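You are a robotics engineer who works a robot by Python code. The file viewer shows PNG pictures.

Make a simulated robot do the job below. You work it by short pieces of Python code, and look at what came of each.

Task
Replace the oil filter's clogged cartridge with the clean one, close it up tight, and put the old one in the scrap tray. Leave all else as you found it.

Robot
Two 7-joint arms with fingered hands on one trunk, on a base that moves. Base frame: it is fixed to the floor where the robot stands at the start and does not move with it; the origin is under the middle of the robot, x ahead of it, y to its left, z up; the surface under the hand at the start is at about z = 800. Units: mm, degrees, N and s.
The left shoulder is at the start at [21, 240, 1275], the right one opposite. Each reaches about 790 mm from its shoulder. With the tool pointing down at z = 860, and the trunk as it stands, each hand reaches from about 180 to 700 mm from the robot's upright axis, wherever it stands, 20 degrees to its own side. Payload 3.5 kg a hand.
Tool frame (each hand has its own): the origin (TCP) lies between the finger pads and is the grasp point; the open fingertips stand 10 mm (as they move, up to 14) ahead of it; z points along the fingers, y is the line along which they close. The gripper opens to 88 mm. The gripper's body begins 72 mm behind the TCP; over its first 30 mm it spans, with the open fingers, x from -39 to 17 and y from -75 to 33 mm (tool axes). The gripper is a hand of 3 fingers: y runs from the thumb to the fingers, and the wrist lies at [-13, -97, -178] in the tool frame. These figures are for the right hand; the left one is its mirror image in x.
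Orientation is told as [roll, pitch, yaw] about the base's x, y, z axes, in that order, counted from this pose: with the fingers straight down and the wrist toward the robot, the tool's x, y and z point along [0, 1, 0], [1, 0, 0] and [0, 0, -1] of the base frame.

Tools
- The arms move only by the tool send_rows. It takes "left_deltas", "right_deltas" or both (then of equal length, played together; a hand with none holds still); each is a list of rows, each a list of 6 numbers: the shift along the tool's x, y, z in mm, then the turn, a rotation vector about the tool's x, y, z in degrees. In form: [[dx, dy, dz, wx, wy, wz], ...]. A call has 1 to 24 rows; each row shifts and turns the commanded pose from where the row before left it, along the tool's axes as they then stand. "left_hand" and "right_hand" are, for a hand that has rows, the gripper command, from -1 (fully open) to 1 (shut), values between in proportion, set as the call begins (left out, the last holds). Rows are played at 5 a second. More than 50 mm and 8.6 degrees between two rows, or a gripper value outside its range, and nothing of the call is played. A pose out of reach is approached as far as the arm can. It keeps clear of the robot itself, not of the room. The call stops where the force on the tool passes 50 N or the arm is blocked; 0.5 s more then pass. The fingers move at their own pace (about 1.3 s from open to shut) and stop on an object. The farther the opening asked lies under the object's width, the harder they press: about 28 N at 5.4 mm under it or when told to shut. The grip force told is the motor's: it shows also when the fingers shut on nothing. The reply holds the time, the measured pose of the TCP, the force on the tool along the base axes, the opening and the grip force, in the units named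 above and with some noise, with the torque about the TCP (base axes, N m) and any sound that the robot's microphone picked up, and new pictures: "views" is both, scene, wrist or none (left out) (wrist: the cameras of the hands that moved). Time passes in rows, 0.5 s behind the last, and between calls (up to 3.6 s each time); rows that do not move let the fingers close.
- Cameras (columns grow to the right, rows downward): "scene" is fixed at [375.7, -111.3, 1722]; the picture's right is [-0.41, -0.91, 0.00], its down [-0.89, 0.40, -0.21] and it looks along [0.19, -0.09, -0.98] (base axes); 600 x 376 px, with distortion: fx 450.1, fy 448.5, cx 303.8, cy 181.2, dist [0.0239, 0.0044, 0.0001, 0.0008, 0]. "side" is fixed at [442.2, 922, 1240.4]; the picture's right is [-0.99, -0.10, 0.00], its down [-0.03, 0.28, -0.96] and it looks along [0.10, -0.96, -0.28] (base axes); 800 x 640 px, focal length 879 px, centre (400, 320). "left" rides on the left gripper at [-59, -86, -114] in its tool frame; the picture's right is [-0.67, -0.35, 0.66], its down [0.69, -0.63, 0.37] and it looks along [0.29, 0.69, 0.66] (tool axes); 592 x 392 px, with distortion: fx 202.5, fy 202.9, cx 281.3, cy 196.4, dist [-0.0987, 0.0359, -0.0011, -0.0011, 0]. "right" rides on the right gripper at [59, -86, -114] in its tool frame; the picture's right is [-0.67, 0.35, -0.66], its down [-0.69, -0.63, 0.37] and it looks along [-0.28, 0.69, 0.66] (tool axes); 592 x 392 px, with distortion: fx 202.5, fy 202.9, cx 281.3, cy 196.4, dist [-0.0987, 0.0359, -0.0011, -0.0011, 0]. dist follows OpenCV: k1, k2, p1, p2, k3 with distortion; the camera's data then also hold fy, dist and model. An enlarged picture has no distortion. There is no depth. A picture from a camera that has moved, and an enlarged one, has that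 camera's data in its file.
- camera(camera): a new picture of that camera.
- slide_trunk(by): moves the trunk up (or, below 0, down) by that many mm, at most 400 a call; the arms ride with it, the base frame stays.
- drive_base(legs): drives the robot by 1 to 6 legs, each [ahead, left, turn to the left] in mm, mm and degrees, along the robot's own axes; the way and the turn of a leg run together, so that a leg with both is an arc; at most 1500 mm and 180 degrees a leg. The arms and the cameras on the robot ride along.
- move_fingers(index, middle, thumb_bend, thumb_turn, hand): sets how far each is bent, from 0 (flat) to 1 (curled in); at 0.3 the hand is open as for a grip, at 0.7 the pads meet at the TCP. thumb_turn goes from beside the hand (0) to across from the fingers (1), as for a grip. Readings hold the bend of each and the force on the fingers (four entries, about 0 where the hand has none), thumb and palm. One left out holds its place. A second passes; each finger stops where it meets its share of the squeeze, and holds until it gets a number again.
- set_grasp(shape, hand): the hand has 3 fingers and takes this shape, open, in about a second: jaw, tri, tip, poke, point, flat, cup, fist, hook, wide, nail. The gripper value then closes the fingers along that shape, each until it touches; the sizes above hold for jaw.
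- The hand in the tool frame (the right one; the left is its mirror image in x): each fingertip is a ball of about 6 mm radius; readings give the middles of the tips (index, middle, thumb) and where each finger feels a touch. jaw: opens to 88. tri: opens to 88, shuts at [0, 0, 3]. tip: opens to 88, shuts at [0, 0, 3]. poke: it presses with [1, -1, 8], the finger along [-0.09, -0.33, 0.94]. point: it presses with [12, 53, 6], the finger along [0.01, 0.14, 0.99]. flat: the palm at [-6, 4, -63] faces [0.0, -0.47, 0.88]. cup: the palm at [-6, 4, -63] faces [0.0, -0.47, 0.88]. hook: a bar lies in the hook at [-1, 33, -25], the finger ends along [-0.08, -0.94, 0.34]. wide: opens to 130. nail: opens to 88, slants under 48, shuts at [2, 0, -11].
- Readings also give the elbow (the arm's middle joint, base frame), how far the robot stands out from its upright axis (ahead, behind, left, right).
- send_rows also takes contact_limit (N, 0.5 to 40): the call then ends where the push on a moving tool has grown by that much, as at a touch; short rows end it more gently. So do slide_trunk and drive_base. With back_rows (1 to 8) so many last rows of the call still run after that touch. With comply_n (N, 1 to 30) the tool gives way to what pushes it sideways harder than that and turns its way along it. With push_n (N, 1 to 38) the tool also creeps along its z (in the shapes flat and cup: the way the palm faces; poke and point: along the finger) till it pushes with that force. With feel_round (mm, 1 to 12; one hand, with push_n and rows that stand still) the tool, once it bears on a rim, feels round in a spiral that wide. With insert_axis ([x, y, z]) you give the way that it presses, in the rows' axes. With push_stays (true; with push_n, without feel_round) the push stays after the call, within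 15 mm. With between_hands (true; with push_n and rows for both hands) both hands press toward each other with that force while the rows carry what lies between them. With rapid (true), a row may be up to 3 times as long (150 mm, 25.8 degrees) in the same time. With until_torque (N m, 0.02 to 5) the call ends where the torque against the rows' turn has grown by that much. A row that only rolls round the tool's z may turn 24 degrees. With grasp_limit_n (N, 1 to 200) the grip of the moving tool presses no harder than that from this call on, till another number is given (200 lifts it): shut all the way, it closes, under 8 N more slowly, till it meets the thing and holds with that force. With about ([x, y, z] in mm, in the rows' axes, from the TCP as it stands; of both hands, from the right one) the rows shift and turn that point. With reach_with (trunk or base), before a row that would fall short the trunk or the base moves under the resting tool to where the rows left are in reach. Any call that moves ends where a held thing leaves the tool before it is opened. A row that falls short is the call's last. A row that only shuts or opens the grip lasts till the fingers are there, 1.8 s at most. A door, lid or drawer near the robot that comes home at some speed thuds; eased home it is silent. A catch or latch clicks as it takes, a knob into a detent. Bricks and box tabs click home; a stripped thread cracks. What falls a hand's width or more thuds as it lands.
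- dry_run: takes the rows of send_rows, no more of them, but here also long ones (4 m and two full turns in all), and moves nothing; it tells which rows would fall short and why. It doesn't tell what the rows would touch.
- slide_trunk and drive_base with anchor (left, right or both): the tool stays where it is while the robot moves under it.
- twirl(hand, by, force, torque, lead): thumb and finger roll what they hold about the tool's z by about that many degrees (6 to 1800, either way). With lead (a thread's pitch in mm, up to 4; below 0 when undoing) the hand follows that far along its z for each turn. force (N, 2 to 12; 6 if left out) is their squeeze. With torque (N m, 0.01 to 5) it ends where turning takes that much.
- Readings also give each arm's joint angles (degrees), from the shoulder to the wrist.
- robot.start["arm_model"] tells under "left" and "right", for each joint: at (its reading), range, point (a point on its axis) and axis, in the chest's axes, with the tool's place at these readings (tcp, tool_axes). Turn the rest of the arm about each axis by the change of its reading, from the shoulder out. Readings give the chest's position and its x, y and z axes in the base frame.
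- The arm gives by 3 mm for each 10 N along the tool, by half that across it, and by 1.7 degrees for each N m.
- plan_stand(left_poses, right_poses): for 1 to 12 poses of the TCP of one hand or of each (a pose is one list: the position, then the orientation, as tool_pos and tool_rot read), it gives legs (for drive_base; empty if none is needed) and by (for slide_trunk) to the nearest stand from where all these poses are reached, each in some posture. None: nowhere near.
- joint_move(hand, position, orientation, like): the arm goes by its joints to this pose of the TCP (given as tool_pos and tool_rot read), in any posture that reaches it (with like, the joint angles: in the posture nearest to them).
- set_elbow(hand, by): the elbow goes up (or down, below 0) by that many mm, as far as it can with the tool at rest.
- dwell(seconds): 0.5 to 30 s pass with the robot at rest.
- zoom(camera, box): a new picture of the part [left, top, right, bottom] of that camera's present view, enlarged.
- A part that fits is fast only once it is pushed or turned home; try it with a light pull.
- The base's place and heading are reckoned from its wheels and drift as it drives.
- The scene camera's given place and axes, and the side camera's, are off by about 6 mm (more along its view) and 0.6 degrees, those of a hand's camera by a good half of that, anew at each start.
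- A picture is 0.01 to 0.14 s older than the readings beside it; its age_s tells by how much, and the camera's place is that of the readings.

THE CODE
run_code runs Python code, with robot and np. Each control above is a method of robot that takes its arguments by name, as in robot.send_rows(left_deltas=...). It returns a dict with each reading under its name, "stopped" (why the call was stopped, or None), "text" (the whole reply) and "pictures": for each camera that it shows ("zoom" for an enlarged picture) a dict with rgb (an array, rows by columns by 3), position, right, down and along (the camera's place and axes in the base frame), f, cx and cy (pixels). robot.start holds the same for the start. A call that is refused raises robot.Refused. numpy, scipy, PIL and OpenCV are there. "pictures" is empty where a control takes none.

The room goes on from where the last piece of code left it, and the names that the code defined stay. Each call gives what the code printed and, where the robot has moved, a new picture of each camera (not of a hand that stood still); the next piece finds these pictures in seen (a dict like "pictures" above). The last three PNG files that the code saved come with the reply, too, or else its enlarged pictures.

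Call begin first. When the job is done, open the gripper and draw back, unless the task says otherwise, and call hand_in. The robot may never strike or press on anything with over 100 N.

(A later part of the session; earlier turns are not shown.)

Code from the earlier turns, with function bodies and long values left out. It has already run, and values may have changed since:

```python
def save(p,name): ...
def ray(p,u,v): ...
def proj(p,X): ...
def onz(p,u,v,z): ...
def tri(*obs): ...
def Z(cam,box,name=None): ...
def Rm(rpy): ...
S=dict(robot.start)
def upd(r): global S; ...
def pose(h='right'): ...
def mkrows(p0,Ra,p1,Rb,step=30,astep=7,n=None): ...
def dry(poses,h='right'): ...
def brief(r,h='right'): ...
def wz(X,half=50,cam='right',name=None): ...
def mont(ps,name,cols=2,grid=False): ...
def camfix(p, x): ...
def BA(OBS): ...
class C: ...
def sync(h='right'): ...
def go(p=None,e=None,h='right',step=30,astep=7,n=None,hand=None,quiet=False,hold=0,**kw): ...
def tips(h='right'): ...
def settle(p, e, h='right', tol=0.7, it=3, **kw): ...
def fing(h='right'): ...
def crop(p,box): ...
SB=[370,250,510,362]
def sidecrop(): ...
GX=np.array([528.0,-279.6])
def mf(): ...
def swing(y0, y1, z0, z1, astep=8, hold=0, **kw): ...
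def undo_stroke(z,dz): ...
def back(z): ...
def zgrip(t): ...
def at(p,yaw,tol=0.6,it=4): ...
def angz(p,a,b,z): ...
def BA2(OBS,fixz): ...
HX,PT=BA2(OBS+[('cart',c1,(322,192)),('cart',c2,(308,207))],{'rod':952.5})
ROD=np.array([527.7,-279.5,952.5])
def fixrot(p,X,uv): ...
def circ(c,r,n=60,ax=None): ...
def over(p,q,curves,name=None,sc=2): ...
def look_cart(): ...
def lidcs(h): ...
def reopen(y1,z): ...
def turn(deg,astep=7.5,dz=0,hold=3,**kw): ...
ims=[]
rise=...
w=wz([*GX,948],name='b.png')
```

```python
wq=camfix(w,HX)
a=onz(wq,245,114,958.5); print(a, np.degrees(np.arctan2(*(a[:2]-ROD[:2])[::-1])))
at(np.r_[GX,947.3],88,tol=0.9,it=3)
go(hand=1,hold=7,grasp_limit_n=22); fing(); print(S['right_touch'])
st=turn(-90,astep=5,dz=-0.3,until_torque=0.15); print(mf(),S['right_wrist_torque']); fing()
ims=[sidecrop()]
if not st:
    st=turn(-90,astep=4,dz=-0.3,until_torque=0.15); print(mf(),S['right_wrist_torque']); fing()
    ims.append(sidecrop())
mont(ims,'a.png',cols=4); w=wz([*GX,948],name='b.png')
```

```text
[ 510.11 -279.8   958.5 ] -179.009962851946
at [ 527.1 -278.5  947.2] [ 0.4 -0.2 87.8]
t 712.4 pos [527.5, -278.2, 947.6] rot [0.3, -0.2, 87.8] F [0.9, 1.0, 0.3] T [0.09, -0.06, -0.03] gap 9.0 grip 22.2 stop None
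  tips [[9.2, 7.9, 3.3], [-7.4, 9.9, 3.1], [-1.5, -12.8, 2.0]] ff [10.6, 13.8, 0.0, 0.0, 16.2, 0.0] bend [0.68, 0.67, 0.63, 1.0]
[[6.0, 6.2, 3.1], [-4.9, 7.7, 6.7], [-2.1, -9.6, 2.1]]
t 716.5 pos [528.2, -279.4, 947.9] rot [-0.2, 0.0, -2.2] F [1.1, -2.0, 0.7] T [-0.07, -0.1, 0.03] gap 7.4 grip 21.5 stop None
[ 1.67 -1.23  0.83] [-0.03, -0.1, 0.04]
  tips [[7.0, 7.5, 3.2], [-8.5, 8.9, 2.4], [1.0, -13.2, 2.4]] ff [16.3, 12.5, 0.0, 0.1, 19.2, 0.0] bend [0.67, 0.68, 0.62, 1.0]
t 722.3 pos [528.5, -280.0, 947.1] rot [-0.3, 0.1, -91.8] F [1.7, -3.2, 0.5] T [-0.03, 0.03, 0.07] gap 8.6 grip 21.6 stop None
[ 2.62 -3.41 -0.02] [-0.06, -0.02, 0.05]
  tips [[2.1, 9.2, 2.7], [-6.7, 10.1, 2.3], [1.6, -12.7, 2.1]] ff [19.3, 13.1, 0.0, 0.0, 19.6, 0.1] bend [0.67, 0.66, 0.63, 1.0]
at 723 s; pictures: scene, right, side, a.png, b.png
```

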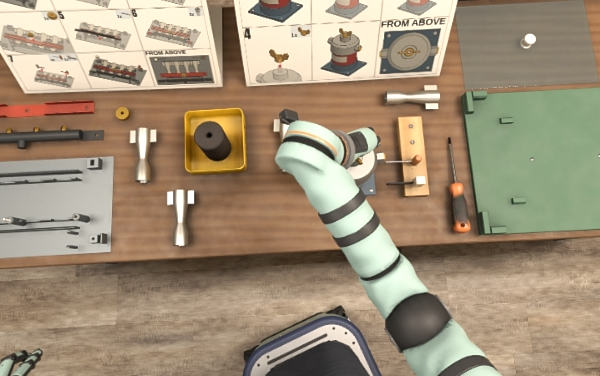

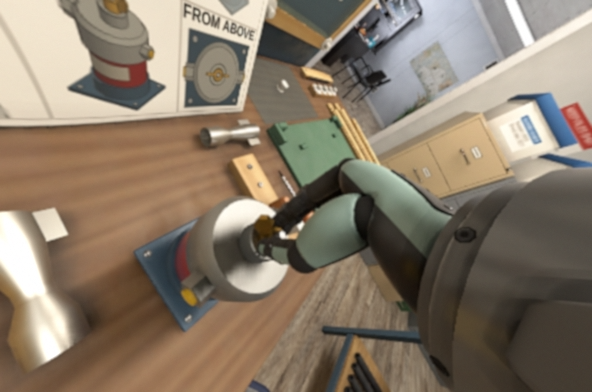

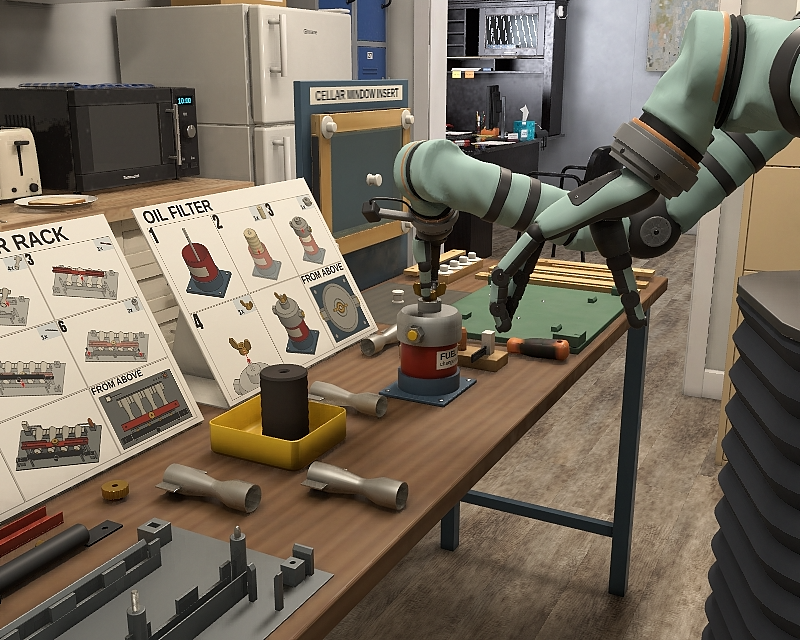

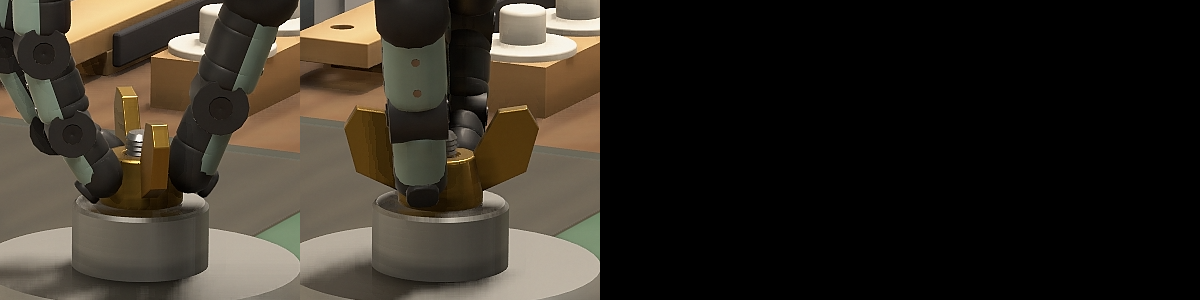

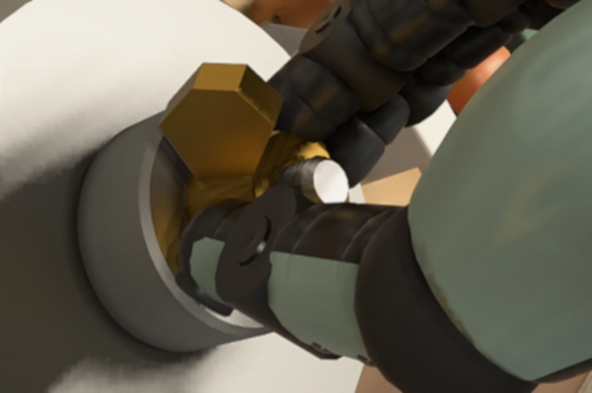

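```python
def tq(n=6):
    T=[]
    for i in range(n):
        r=upd(robot.send_rows(right_deltas=[[0]*6])); T.append(r['right_wrist_torque'])
    return np.mean(T,0)
ims=[reopen(92,947.0)]
w0=wz([*GX,948])
go(hand=1,hold=7,grasp_limit_n=22); fing(); print(S['right_touch'])
for k in range(6):
    st=turn(-30,astep=3,dz=-0.1,until_torque=0.15,hold=0); print(tq(3)); fing()
    ims.append(sidecrop())
    if st: break
mont(ims,'a.png',cols=4); w=wz([*GX,948]); mont([w0,w],'b.png')
```

```text
at [ 529.2 -279.   944.2] [-0.2 -0.2 91.9]
t 737.5 pos [531.5, -278.9, 945.3] rot [-0.3, -0.3, 91.9] F [6.3, 0.7, 0.8] T [0.03, -0.06, 0.03] gap 10.6 grip 22.3 stop None
  tips [[7.0, 12.0, 2.9], [-5.8, 9.3, 3.3], [-2.2, -11.0, 2.0]] ff [18.1, 16.4, 0.0, 0.1, 17.9, 0.0] bend [0.65, 0.68, 0.64, 1.0]
[[6.2, 9.6, 3.4], [-3.0, 6.5, 6.8], [-0.4, -8.3, 1.9]]
t 740.0 pos [530.6, -282.2, 945.2] rot [-0.2, -0.4, 61.9] F [8.6, -1.9, -0.2] T [0.09, -0.09, 0.04] gap 11.2 grip 22.2 stop None
[ 0.06 -0.06  0.02]
  tips [[8.3, 13.2, 3.2], [-7.0, 7.2, 2.6], [1.0, -10.9, 1.4]] ff [13.3, 8.1, 0.0, 0.1, 16.8, 0.1] bend [0.63, 0.7, 0.63, 1.0]
t 743.4 pos [529.0, -284.1, 945.4] rot [-0.1, -0.2, 32.3] F [5.9, -0.8, -0.2] T [-0.02, -0.08, 0.01] gap 10.4 grip 22.0 stop None
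[ 0.   -0.06 -0.03]
  tips [[6.0, 13.6, 2.8], [-7.7, 5.9, 1.9], [0.2, -9.9, 0.5]] ff [14.2, 12.5, 0.1, 0.1, 14.3, 0.0] bend [0.63, 0.7, 0.64, 1.0]
t 746.9 pos [525.1, -282.9, 945.2] rot [0.1, -0.3, 2.0] F [4.8, 1.6, -0.3] T [0.03, -0.01, 0.03] gap 11.3 grip 21.7 stop None
[ 0.02 -0.04  0.04]
  tips [[7.2, 13.7, 2.8], [-8.6, 6.9, 0.9], [-1.9, -9.5, 1.4]] ff [15.2, 5.3, 0.0, 0.0, 13.9, 0.0] bend [0.63, 0.7, 0.64, 1.0]
t 750.2 pos [523.0, -281.4, 944.8] rot [0.1, -0.4, -27.7] F [3.0, 0.7, -0.5] T [0.01, -0.01, 0.06] gap 13.0 grip 21.8 stop None
[-0.06  0.   -0.03]
  tips [[1.8, 14.2, 3.0], [-8.5, 5.7, 1.8], [-2.3, -10.0, 1.2]] ff [13.6, 5.5, 0.0, 0.0, 14.3, 0.0] bend [0.63, 0.71, 0.64, 1.0]
t 754.1 pos [523.0, -280.3, 946.1] rot [0.1, -0.1, -58.0] F [5.5, -3.9, 0.2] T [-0.01, -0.03, 0.07] gap 11.4 grip 22.4 stop None
[-0.03 -0.04  0.07]
  tips [[8.9, 13.9, 3.5], [-7.1, 7.8, 3.2], [-1.7, -8.6, 1.2]] ff [14.6, 6.6, 0.1, 0.0, 15.1, 0.0] bend [0.64, 0.69, 0.64, 1.0]
t 757.7 pos [521.6, -279.2, 945.5] rot [-0.1, 0.0, -87.8] F [-4.9, -8.8, 0.6] T [0.0, -0.04, 0.12] gap 10.8 grip 22.2 stop None
[-0.03  0.01  0.07]
  tips [[5.3, 12.0, 3.2], [-7.2, 8.0, 2.2], [-1.0, -9.8, 1.2]] ff [14.0, 8.9, 0.1, 0.0, 17.0, 0.0] bend [0.66, 0.69, 0.65, 1.0]
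at 759 s; pictures: scene, right, side, a.png, b.png
```

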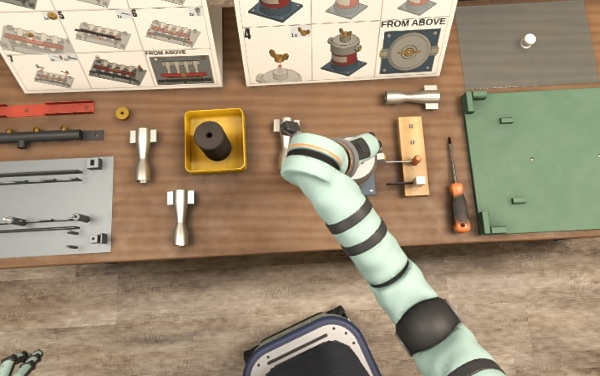

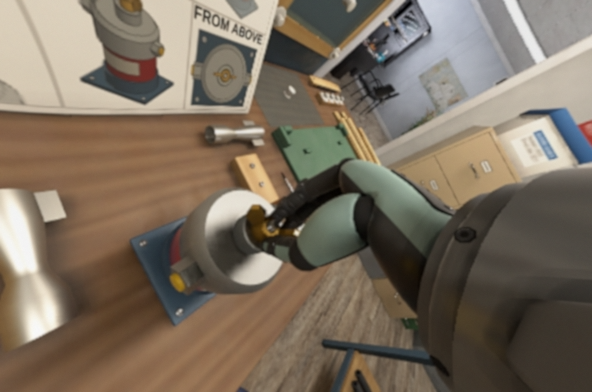

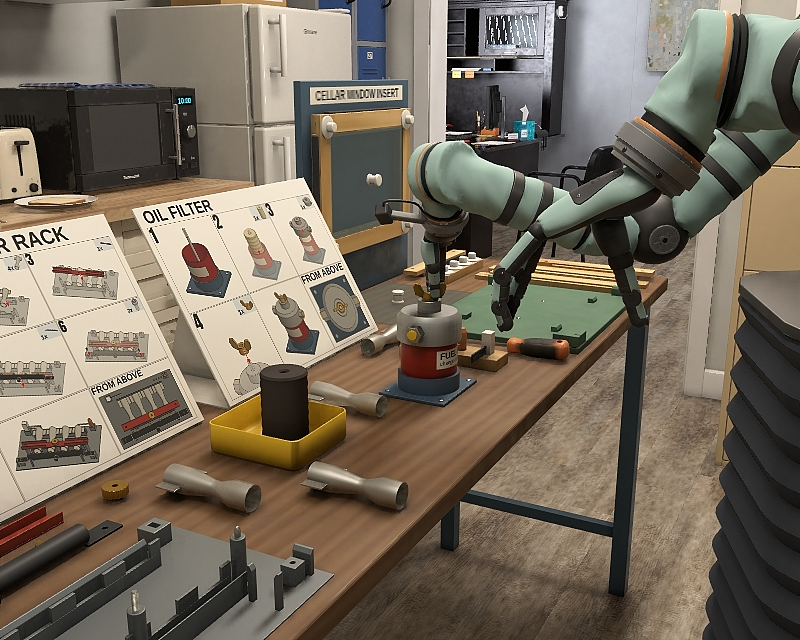

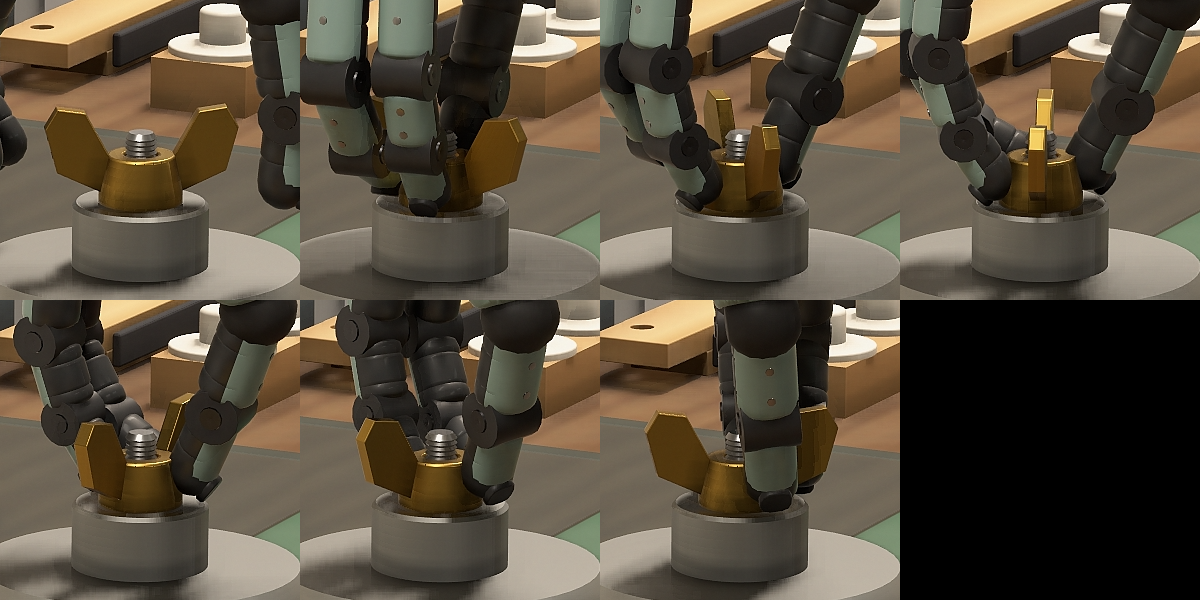

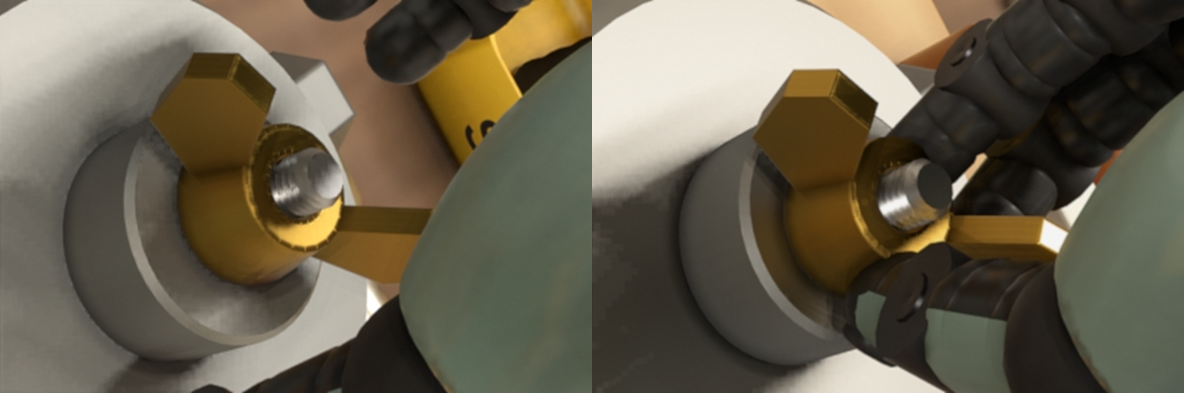

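```python
def nutang(z=957.3,name=None):
    w=wz([*GX,948],name=name); return camfix(w,HX),w
sync(); go(hand=-0.5,hold=3,quiet=True); sync()
go(np.r_[GX,949],[0,0,-20],astep=8,quiet=True); ims=[sidecrop()]
go(np.r_[GX,949],[0,0,98],astep=8,quiet=True)
at(np.r_[GX,946.8],98,tol=0.9,it=6)
w0=wz([*GX,948])
go(hand=1,hold=7,grasp_limit_n=22); fing(); print(S['right_touch'])
st=None
for k in range(3):
    st=turn(-40,astep=4,dz=-0.1,until_torque=0.15,hold=0); print(tq(3)); fing()
    ims.append(sidecrop())
    if st: break
mont(ims,'a.png',cols=4); w=wz([*GX,948]); mont([w0,w],'b.png')
```

```text
at [ 528.1 -279.3  946.2] [ 0.3  0.1 98.3]
t 774.4 pos [532.5, -276.0, 945.9] rot [0.0, -0.3, 98.3] F [9.1, 5.2, 0.3] T [0.07, -0.02, -0.06] gap 5.1 grip 22.2 stop None
  tips [[13.7, 7.9, 3.7], [-5.0, 5.9, 2.6], [-1.2, -12.4, 2.1]] ff [11.5, 10.4, 0.1, 0.1, 19.0, 0.1] bend [0.65, 0.7, 0.63, 1.0]
[[10.9, 5.7, 4.1], [-2.3, 3.0, 7.2], [1.1, -8.9, 2.0]]
t 776.1 pos [531.2, -278.4, 946.1] rot [-0.2, -0.1, 80.0] F [5.5, 2.5, 0.3] T [0.09, 0.04, 0.19] gap 6.1 grip 21.5 stop stopped in row 6 (right hand): the torque grew by the amount asked; the commanded pose is now the measured one
[ 0.07 -0.01  0.16]
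  tips [[6.9, 10.6, 3.5], [-4.6, 6.7, 2.1], [0.0, -11.5, 2.3]] ff [14.5, 7.9, 0.0, 0.1, 23.3, 0.0] bend [0.64, 0.7, 0.62, 1.0]
at 777 s; pictures: scene, right, side, a.png, b.png
```

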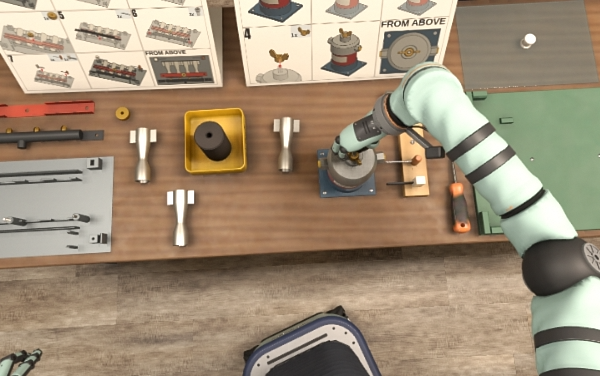

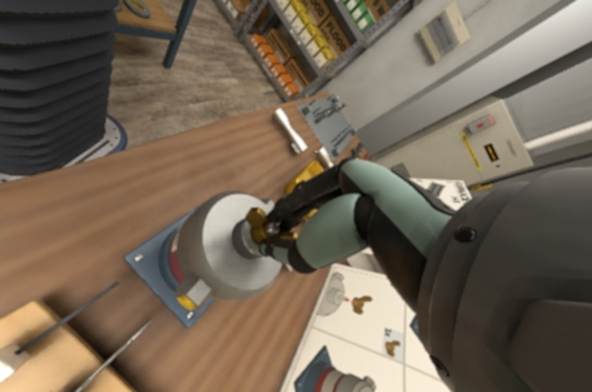

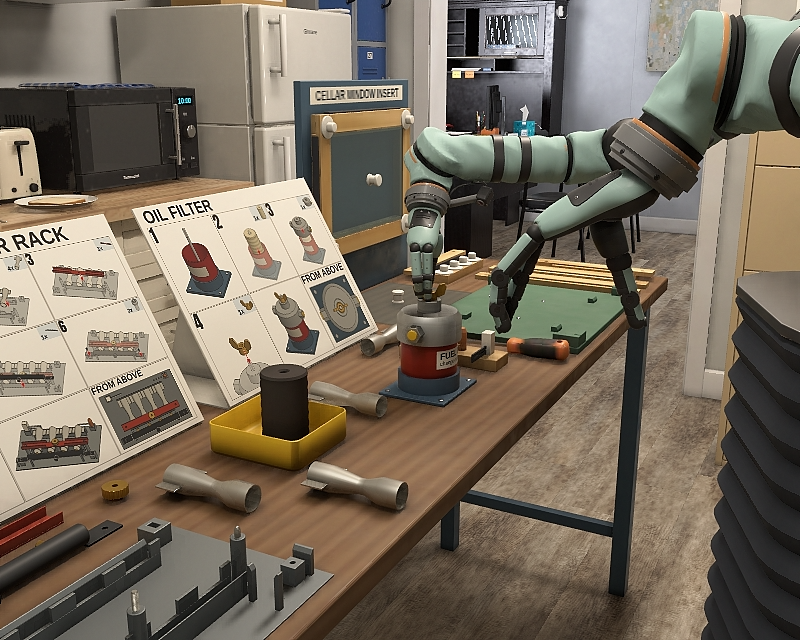

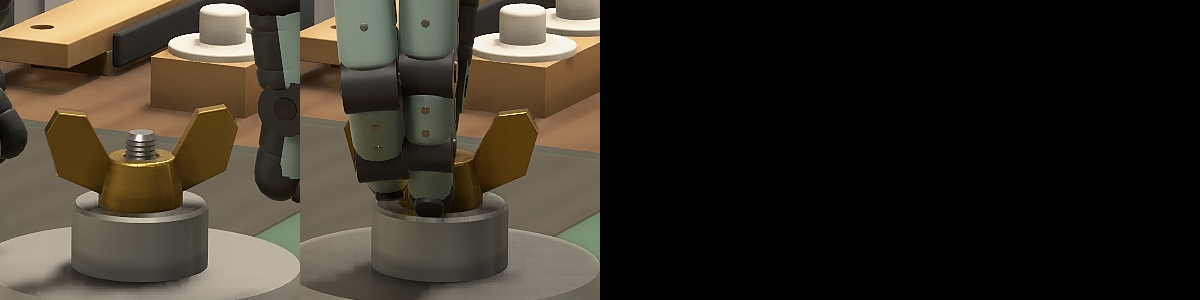

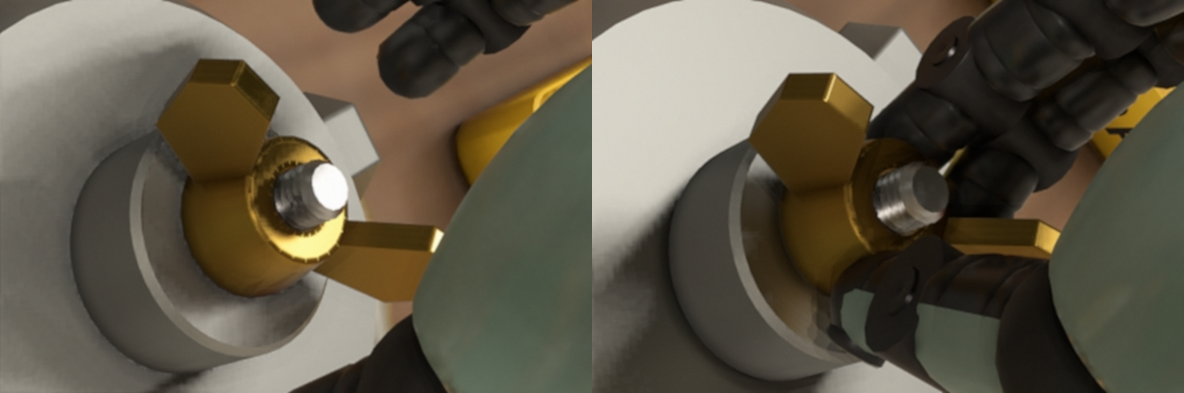

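```python
sync(); go(hand=-0.3,hold=3,quiet=True); sync()
go(np.r_[GX,985],[0,0,80],step=10,quiet=True)
upd(robot.set_grasp(shape='tip',hand='right')); sync()
go([500,-345,1000],[0,0,40],hand=0.3,hold=2)
NB=[323,135,383,173]
zs=Z('scene',[305,125,405,188],'a.png'); zd=Z('side',SB,'b.png')
```

```text
t 784.0 pos [500.5, -345.9, 999.6] rot [0.0, -0.1, 40.5] F [-0.1, 0.4, -0.3] T [0.01, 0.03, 0.03] gap 30.2 grip 0.1 stop None
at 784 s; pictures: scene, right, side, a.png, b.png
```

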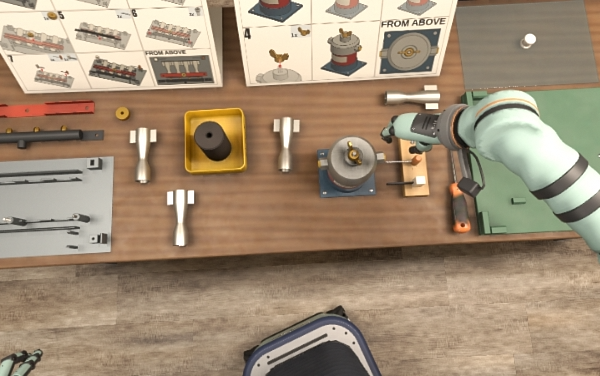

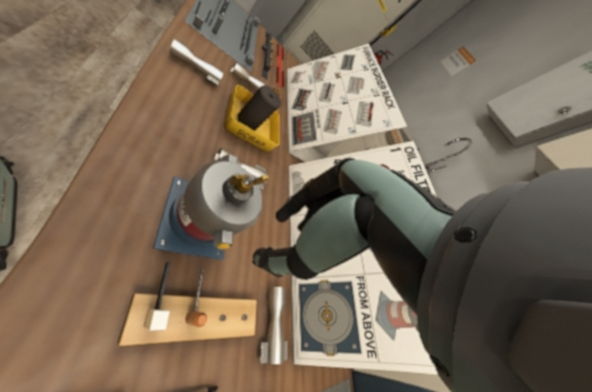

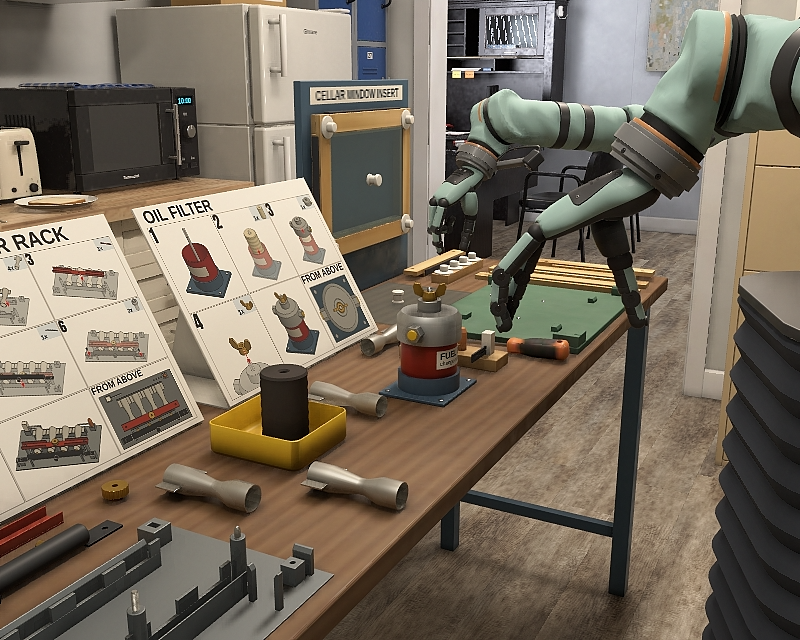

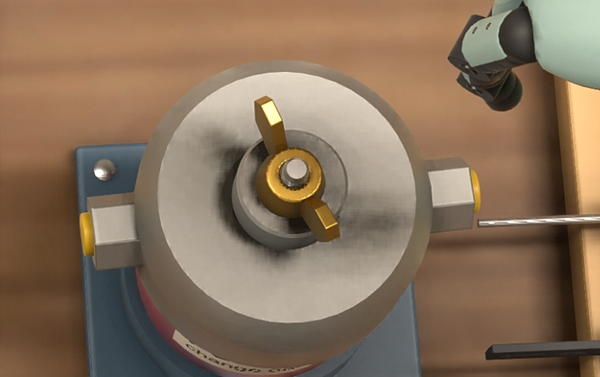

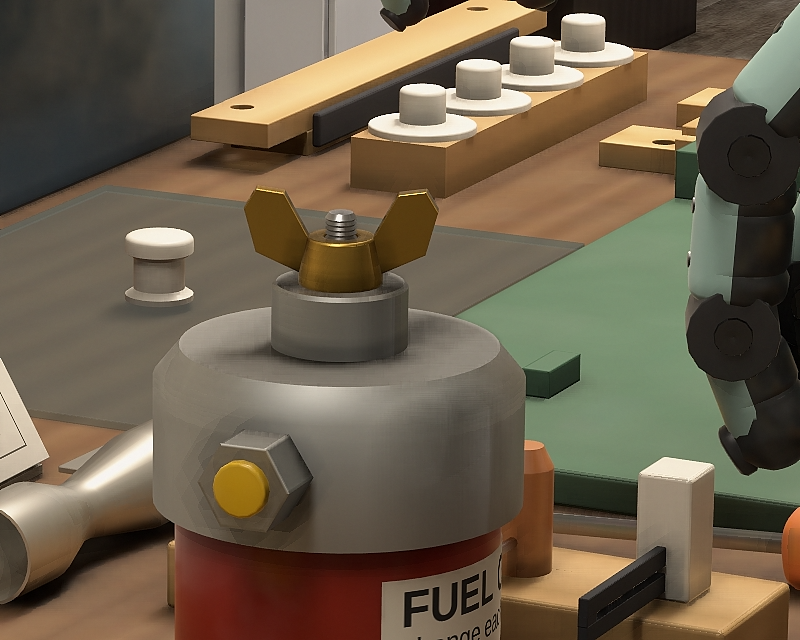

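```python
WA=angz(zs,(267,110),(326,217),957); print(WA)
def wingp(a,r=18,z=954): return np.r_[ROD[:2]-r*np.array([np.cos(np.radians(a)),np.sin(np.radians(a))]),z]
go(wingp(WA,z=990),[0,0,WA+90],quiet=True)
go(wingp(WA,z=972),step=8,quiet=True)
at(wingp(WA,z=970),WA+90,tol=1,it=3)
go(wingp(WA),step=3,contact_limit=3)
at(wingp(WA),WA+90,tol=0.9,it=5)
w0=wz(wingp(WA))
go(hand=1,hold=6,grasp_limit_n=20); fing(); print(S['right_touch'],mf())
w=wz(wingp(WA)); mont([w0,w],'b.png'); zd=Z('side',SB,'a.png')
```

```text
2.556218310533622
at [ 510.3 -279.6  969.7] [-0.3 -0.1 92.3]
t 790.0 pos [510.0, -279.8, 953.7] rot [-0.3, -0.1, 92.3] F [0.2, 0.4, 0.2] T [0.01, 0.02, -0.02] gap 31.4 grip 0.0 stop None
at [ 509.8 -280.3  954.2] [ 0.  -0.1 92.8]
t 793.7 pos [509.9, -279.5, 954.1] rot [0.0, -0.1, 92.7] F [0.0, 2.5, 0.7] T [0.06, -0.01, -0.03] gap 0.1 grip 19.8 stop None
  tips [[0.5, 5.1, 3.7], [-6.7, -2.7, -48.4], [0.1, -4.7, 1.7]] ff [19.6, 0.1, 0.0, 0.0, 17.6, 0.0] bend [0.69, 1.0, 0.7, 1.0]
[[1.1, 2.9, 4.1], None, [0.0, -1.9, 2.2]] [0.15 0.69 0.21]
at 794 s; pictures: scene, right, side, b.png, a.png
```

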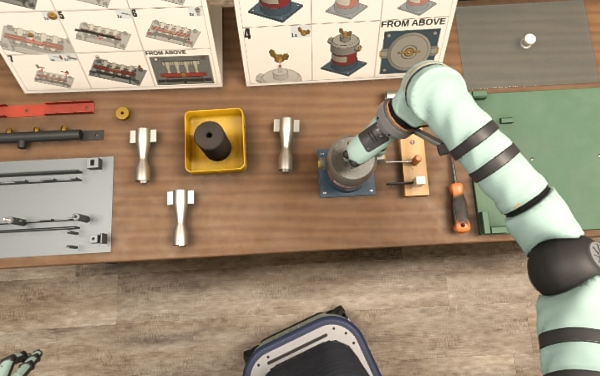

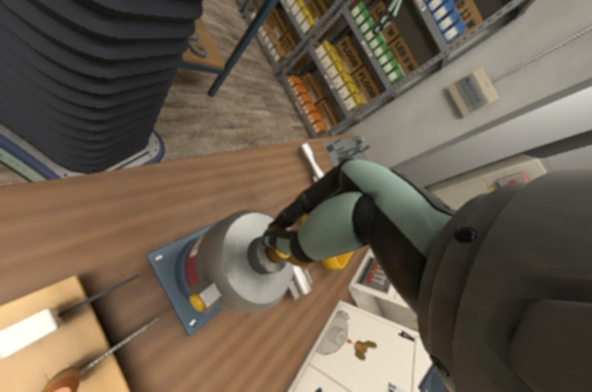

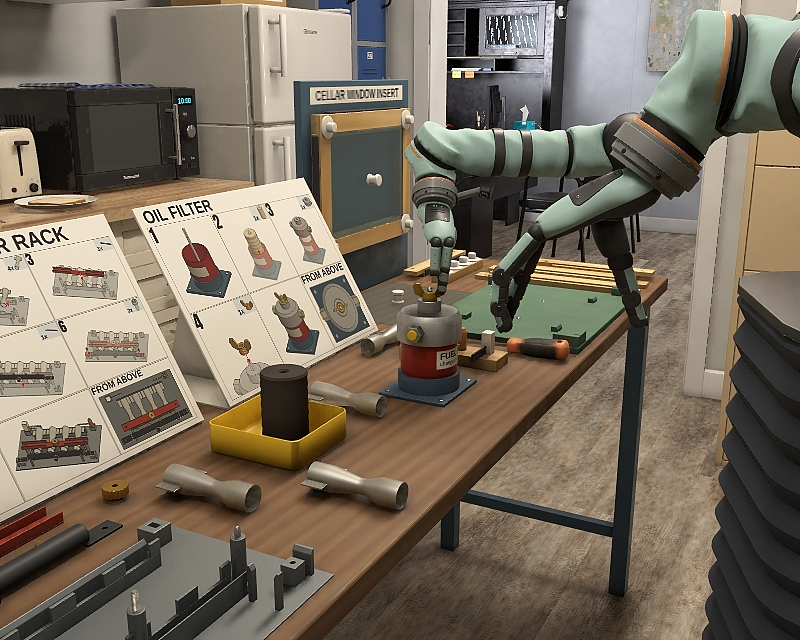

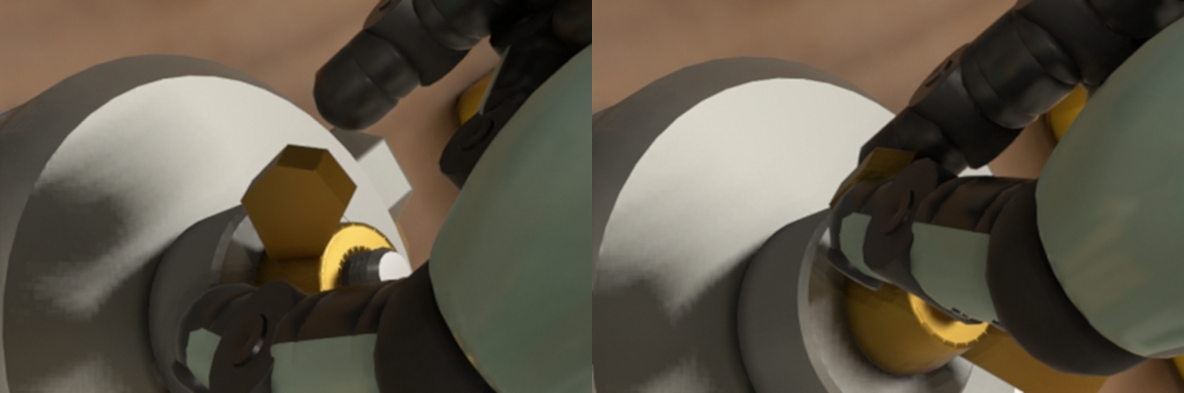

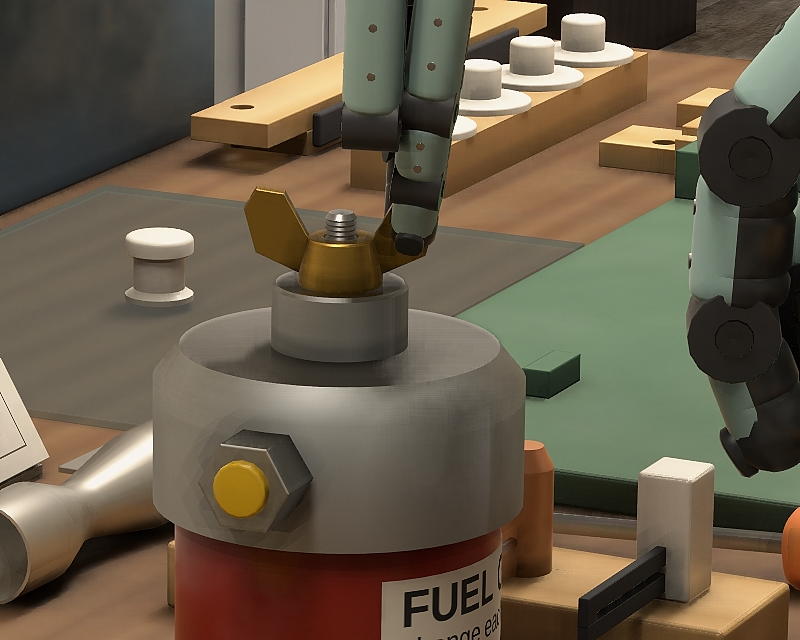

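```python
def rodtq():
    r=upd(robot.send_rows(right_deltas=[[0]*6]*3)); f=mf(); p=pose()[0]; d=(p[:2]-ROD[:2])/1000
    for l in r['text'].split('\n'):
        if 'sound' in l.lower() or 'heard' in l.lower(): print('   ',l)
    return r['right_wrist_torque'][2]+d[0]*f[1]-d[1]*f[0], d[0]*f[1]-d[1]*f[0], f, np.linalg.norm(d)*1000
ims=[sidecrop()]
def steps(n,lim,deg=-6):
    for k in range(n):
        st=turn(deg,astep=2,hold=0,grasp_limit_n=200)
        t,t2,f,rr=rodtq(); print('  torque %.3f (force part %.3f)'%(t,t2),f,'r %.1f'%rr,S['right_fingertips'][0],S['right_fingertips'][2],S['right_finger forces'])
        ims.append(sidecrop())
        if st or t>lim: break
steps(7,0.38)
mont(ims,'a.png',cols=4); w=wz(pose()[0],name='b.png')
```

```text
t 794.6 pos [509.5, -279.3, 953.9] rot [0.2, -0.2, 86.7] F [2.1, 2.8, 0.2] T [0.06, -0.02, -0.03] gap 0.1 grip 28.0 stop None
  torque -0.046 (force part -0.026) [0.54 1.44 0.56] r 18.1 [0.8, 5.0, 3.2] [-1.2, -5.3, 1.9] [27.4, 0.0, 0.0, 0.0, 26.4, 0.1]
t 796.1 pos [509.4, -278.4, 953.3] rot [0.4, -0.3, 80.5] F [-0.4, -1.9, 1.0] T [0.04, -0.02, -0.01] gap 0.1 grip 28.4 stop None
  torque 0.039 (force part 0.049) [-1.26 -2.66  1.37] r 18.1 [1.8, 4.3, 2.6] [-0.7, -5.6, 2.1] [25.5, 0.0, 0.0, 0.1, 28.4, 0.0]
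t 797.7 pos [509.2, -278.0, 953.4] rot [0.0, -0.2, 74.7] F [0.2, -5.4, 0.7] T [0.0, -0.03, 0.0] gap 0.1 grip 27.8 stop None
  torque 0.071 (force part 0.101) [-0.28 -5.47  0.22] r 18.4 [1.1, 2.6, 3.4] [-0.6, -5.6, 2.0] [24.4, 0.1, 0.0, 0.0, 29.7, 0.0]
t 799.3 pos [509.8, -278.8, 953.1] rot [0.2, -0.2, 68.6] F [0.9, -8.2, 0.5] T [-0.09, -0.02, 0.0] gap 0.1 grip 28.4 stop None
  torque 0.176 (force part 0.136) [ 0.91 -7.66  0.58] r 17.9 [1.5, 2.9, 2.6] [-2.7, -6.2, 1.6] [23.3, 0.0, 0.0, 0.0, 31.4, 0.0]
t 801.2 pos [510.8, -277.2, 954.7] rot [0.0, -0.2, 62.6] F [-0.7, -9.0, 0.8] T [-0.05, 0.0, 0.02] gap 0.1 grip 28.5 stop None
  torque 0.245 (force part 0.175) [ -0.31 -10.37   1.01] r 17.0 [2.2, 2.0, 2.9] [-2.5, -6.6, 2.2] [22.8, 0.0, 0.0, 0.0, 33.0, 0.0]
t 802.9 pos [511.0, -276.4, 953.6] rot [0.0, 0.0, 56.6] F [1.4, -12.1, -0.4] T [-0.07, -0.01, 0.07] gap 0.1 grip 28.2 stop None
  torque 0.309 (force part 0.199) [  0.6  -12.05  -0.17] r 17.0 [1.9, 1.9, 1.4] [-2.5, -6.6, 2.2] [23.3, 0.0, 0.1, 0.0, 35.1, 0.0]
t 804.4 pos [510.7, -275.7, 953.3] rot [-0.2, -0.1, 50.7] F [0.3, -13.4, 0.3] T [-0.06, 0.01, 0.05] gap 0.1 grip 27.7 stop None
  torque 0.331 (force part 0.211) [  0.48 -12.45   0.02] r 17.5 [1.9, 1.9, 1.4] [-2.5, -6.6, 2.2] [22.9, 0.1, 0.0, 0.1, 35.5, 0.0]
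at 805 s; pictures: scene, right, side, a.png, b.png
```

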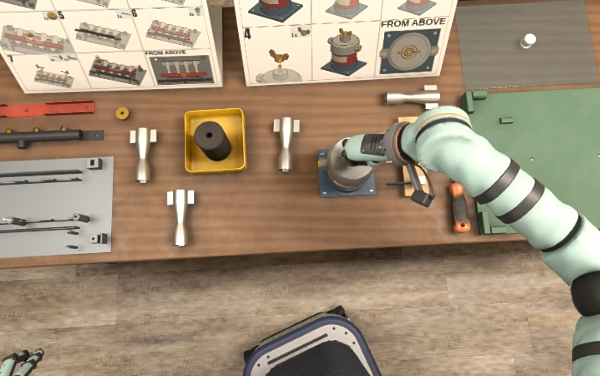

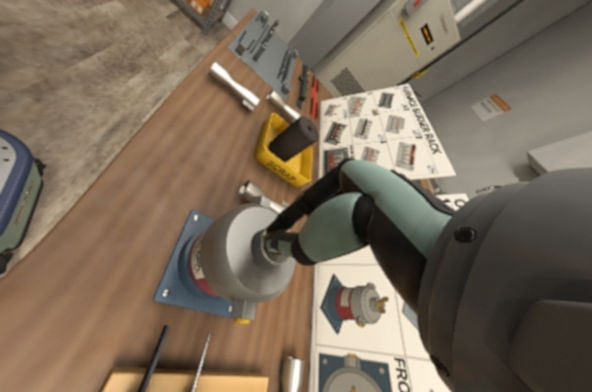

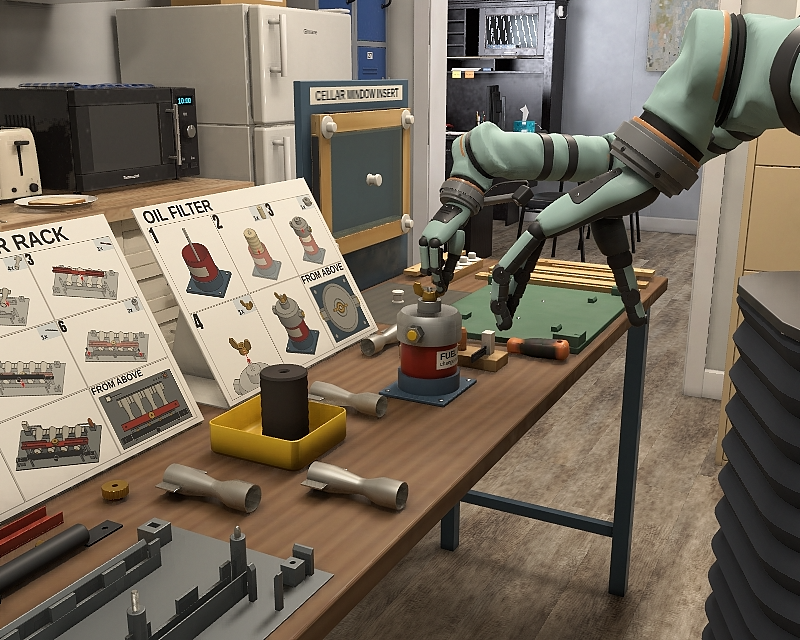

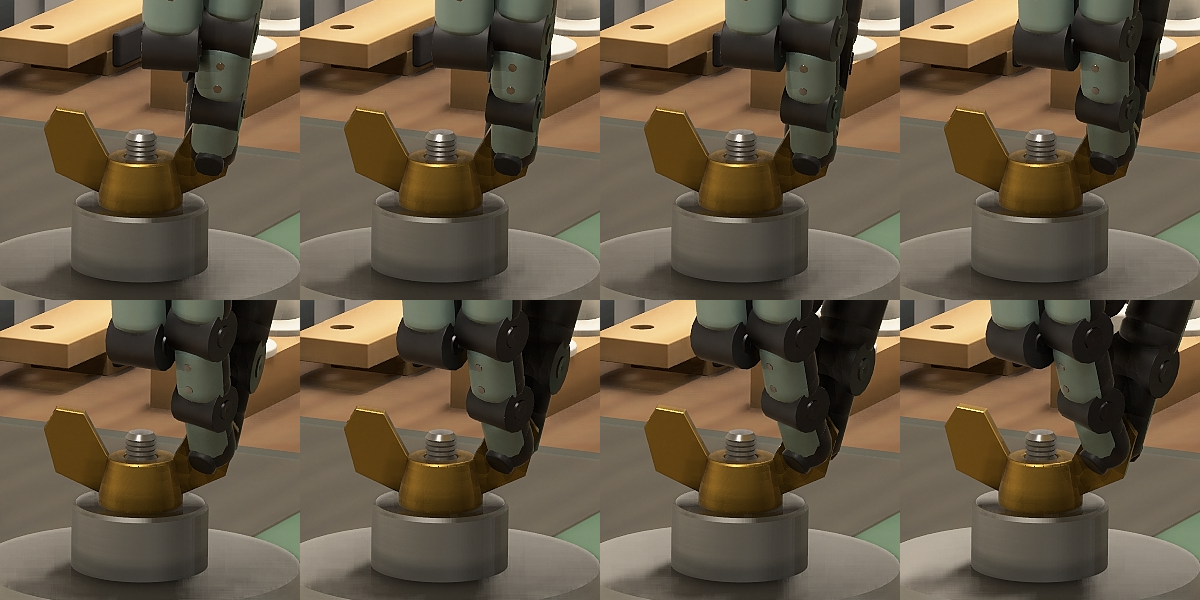

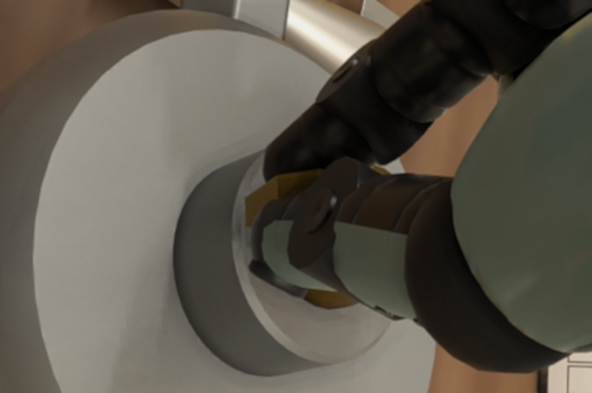

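```python
def release_look():
    sync(); go(hand=0.3,hold=3,quiet=True); sync()
    p,e=pose(); go(np.r_[p[:2],990],step=8,quiet=True)
    go([500,-345,1000],[0,0,40],hold=2,quiet=True)
    return Z('scene',[305,125,405,188],'a.png'),Z('side',SB,'b.png')
zs,zd=release_look()
```

```text
at 811 s; pictures: scene, right, side, a.png, b.png
```

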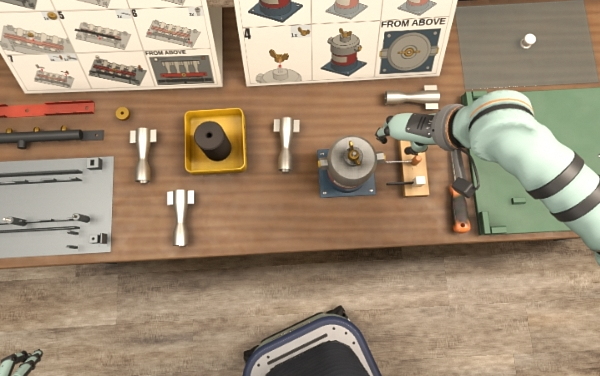

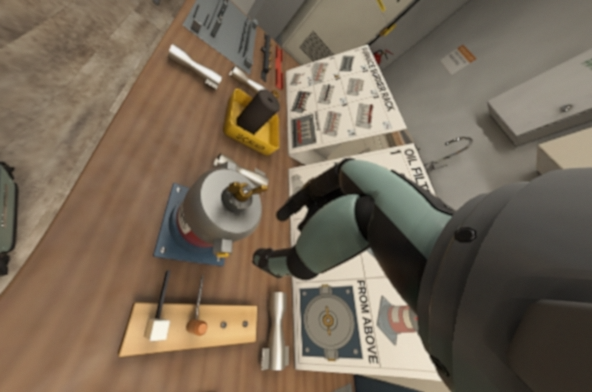

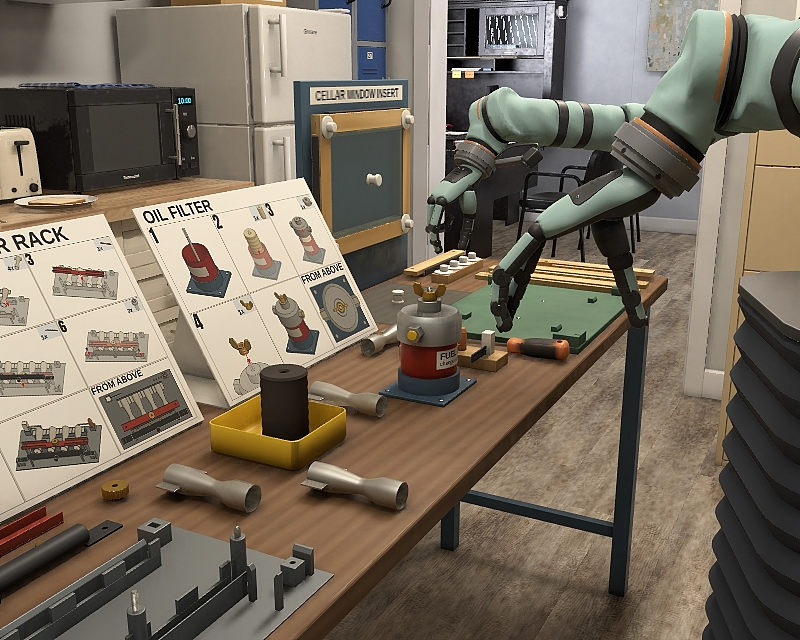

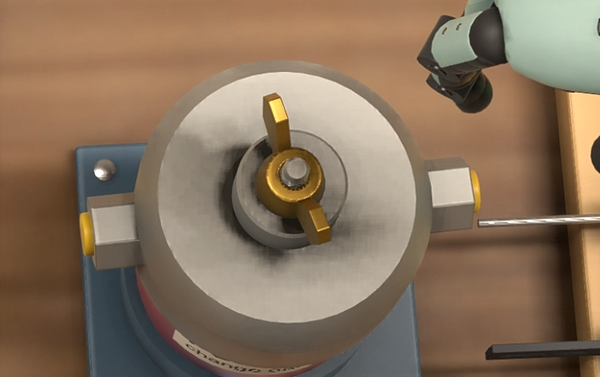

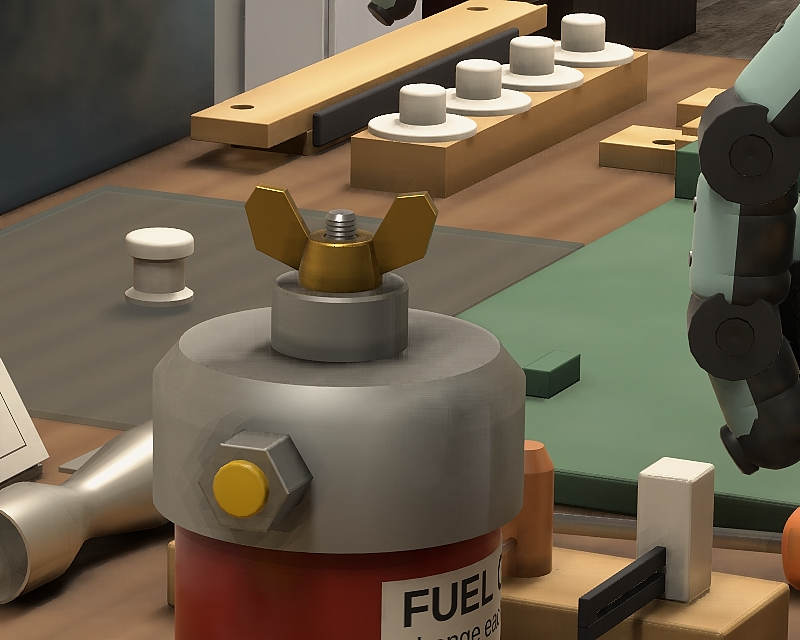

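```python
WA=angz(zs,(276,107),(319,220),957); print(WA)
def pinch(WA):
    go(wingp(WA,z=990),[0,0,WA+90],quiet=True)
    go(wingp(WA,z=972),step=8,quiet=True)
    at(wingp(WA,z=970),WA+90,tol=1,it=3)
    go(wingp(WA),step=3,contact_limit=3)
    at(wingp(WA),WA+90,tol=0.9,it=5)
    go(hand=1,hold=6,grasp_limit_n=200); fing(); print(S['right_touch'],mf())
def scenecrop(): return crop(Z('scene',[305,125,405,188]),(200,60,400,260))
pinch(WA)
ims=[np.hstack([scenecrop(),sidecrop()[60:260,20:260]])]
def push(n,lim,d=1.2):
    for k in range(n):
        r=upd(robot.send_rows(right_deltas=[[0,d/3,0,0,0,0.4]]*3))
        for l in r['text'].split('\n'):
            if 'sound' in l.lower() or 'heard' in l.lower(): print('   ',l)
        st=r['stopped']
        t,t2,f,rr=rodtq(); print('  torque %.3f (force part %.3f)'%(t,t2),f,pose()[0],S['right_fingertips'][0],S['right_fingertips'][2],S['right_finger forces'],st)
        ims.append(np.hstack([scenecrop(),sidecrop()[60:260,20:260]]))
        if st or t2>lim: break
    sync()
push(11,0.42)
mont(ims,'a.png',cols=3)
```

```text
-5.434009369565376
at [ 509.5 -277.2  970.5] [-0.2  0.2 84.2]
t 817.9 pos [510.5, -278.7, 952.5] rot [-0.2, 0.2, 84.3] F [0.2, 0.5, 1.2] T [0.03, -0.01, -0.02] gap 32.8 grip 0.1 stop None
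at [ 510.7 -276.7  955.7] [-0.1 -0.2 84.3]
t 825.6 pos [510.7, -276.9, 955.2] rot [-0.1, -0.2, 84.2] F [0.1, -0.2, 0.4] T [0.03, 0.01, -0.03] gap 0.8 grip 27.4 stop None
  tips [[0.2, 4.1, 2.8], [-7.3, -3.5, -49.4], [0.0, -6.2, 1.6]] ff [26.1, 0.1, 0.1, 0.0, 26.2, 0.0] bend [0.71, 1.0, 0.69, 1.0]
[[1.2, 1.6, 3.0], None, [0.1, -3.2, 2.5]] [ 0.13 -0.13  0.12]
  torque 0.030 (force part 0.020) [ 0.03 -1.16 -0.03] [ 510.6 -276.8  955.2] [0.2, 4.1, 2.8] [0.0, -6.2, 1.6] [25.1, 0.0, 0.1, 0.0, 26.6, 0.0] None
  torque 0.136 (force part 0.086) [-0.08 -5.08 -0.02] [ 510.9 -276.5  955.2] [1.0, 3.4, 2.0] [0.0, -6.7, 1.6] [22.4, 0.1, 0.0, 0.0, 28.0, 0.1] None
  torque 0.170 (force part 0.140) [-0.24 -8.2   0.29] [ 510.8 -275.6  955.5] [2.4, 2.6, 1.9] [0.0, -6.7, 1.6] [21.7, 0.0, 0.1, 0.0, 29.7, 0.1] None
  torque 0.162 (force part 0.162) [-2.68 -9.01  0.09] [ 511.3 -274.1  955.7] [2.7, 1.7, 2.5] [-0.2, -7.9, 1.9] [20.7, 0.0, 0.0, 0.0, 30.2, 0.1] None
  torque 0.209 (force part 0.169) [-3.24 -9.22  2.57] [ 511.3 -274.   955.6] [2.7, 1.7, 2.5] [-0.2, -7.9, 1.9] [20.7, 0.1, 0.0, 0.0, 30.4, 0.1] None
  torque 0.241 (force part 0.221) [ -3.08 -12.46   3.1 ] [ 511.4 -273.6  955.5] [1.8, 0.9, 2.1] [-0.2, -7.9, 1.9] [19.8, 0.0, 0.1, 0.0, 32.5, 0.0] None
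  torque 0.291 (force part 0.241) [ -3.75 -14.     1.85] [ 511.7 -275.1  953.8] [1.8, 0.9, 2.1] [-0.1, -8.8, 2.1] [18.8, 0.0, 0.0, 0.1, 33.0, 0.0] None
  torque 0.281 (force part 0.261) [ -4.26 -15.36   1.13] [ 512.  -274.8  953.9] [1.8, 0.9, 2.1] [-0.1, -8.8, 2.1] [17.8, 0.1, 0.1, 0.1, 33.8, 0.1] None
  torque 0.301 (force part 0.251) [ -4.56 -15.95   1.07] [ 513.9 -272.8  954.4] [1.8, 0.9, 2.1] [1.0, -8.5, 1.1] [17.0, 0.0, 0.0, 0.1, 33.9, 0.0] None
  torque 0.247 (force part 0.267) [ -4.29 -15.34   1.28] [ 512.9 -270.2  955.3] [1.9, -1.1, 0.8] [-0.5, -10.6, 2.7] [17.7, 0.1, 0.0, 0.0, 33.8, 0.0] None
  torque 0.267 (force part 0.287) [ -4.45 -16.79   1.51] [ 513.1 -270.2  955.3] [1.9, -1.1, 0.8] [-0.5, -10.6, 2.7] [16.5, 0.0, 0.2, 0.0, 34.0, 0.0] None
at 843 s; pictures: scene, right, side, a.png
```

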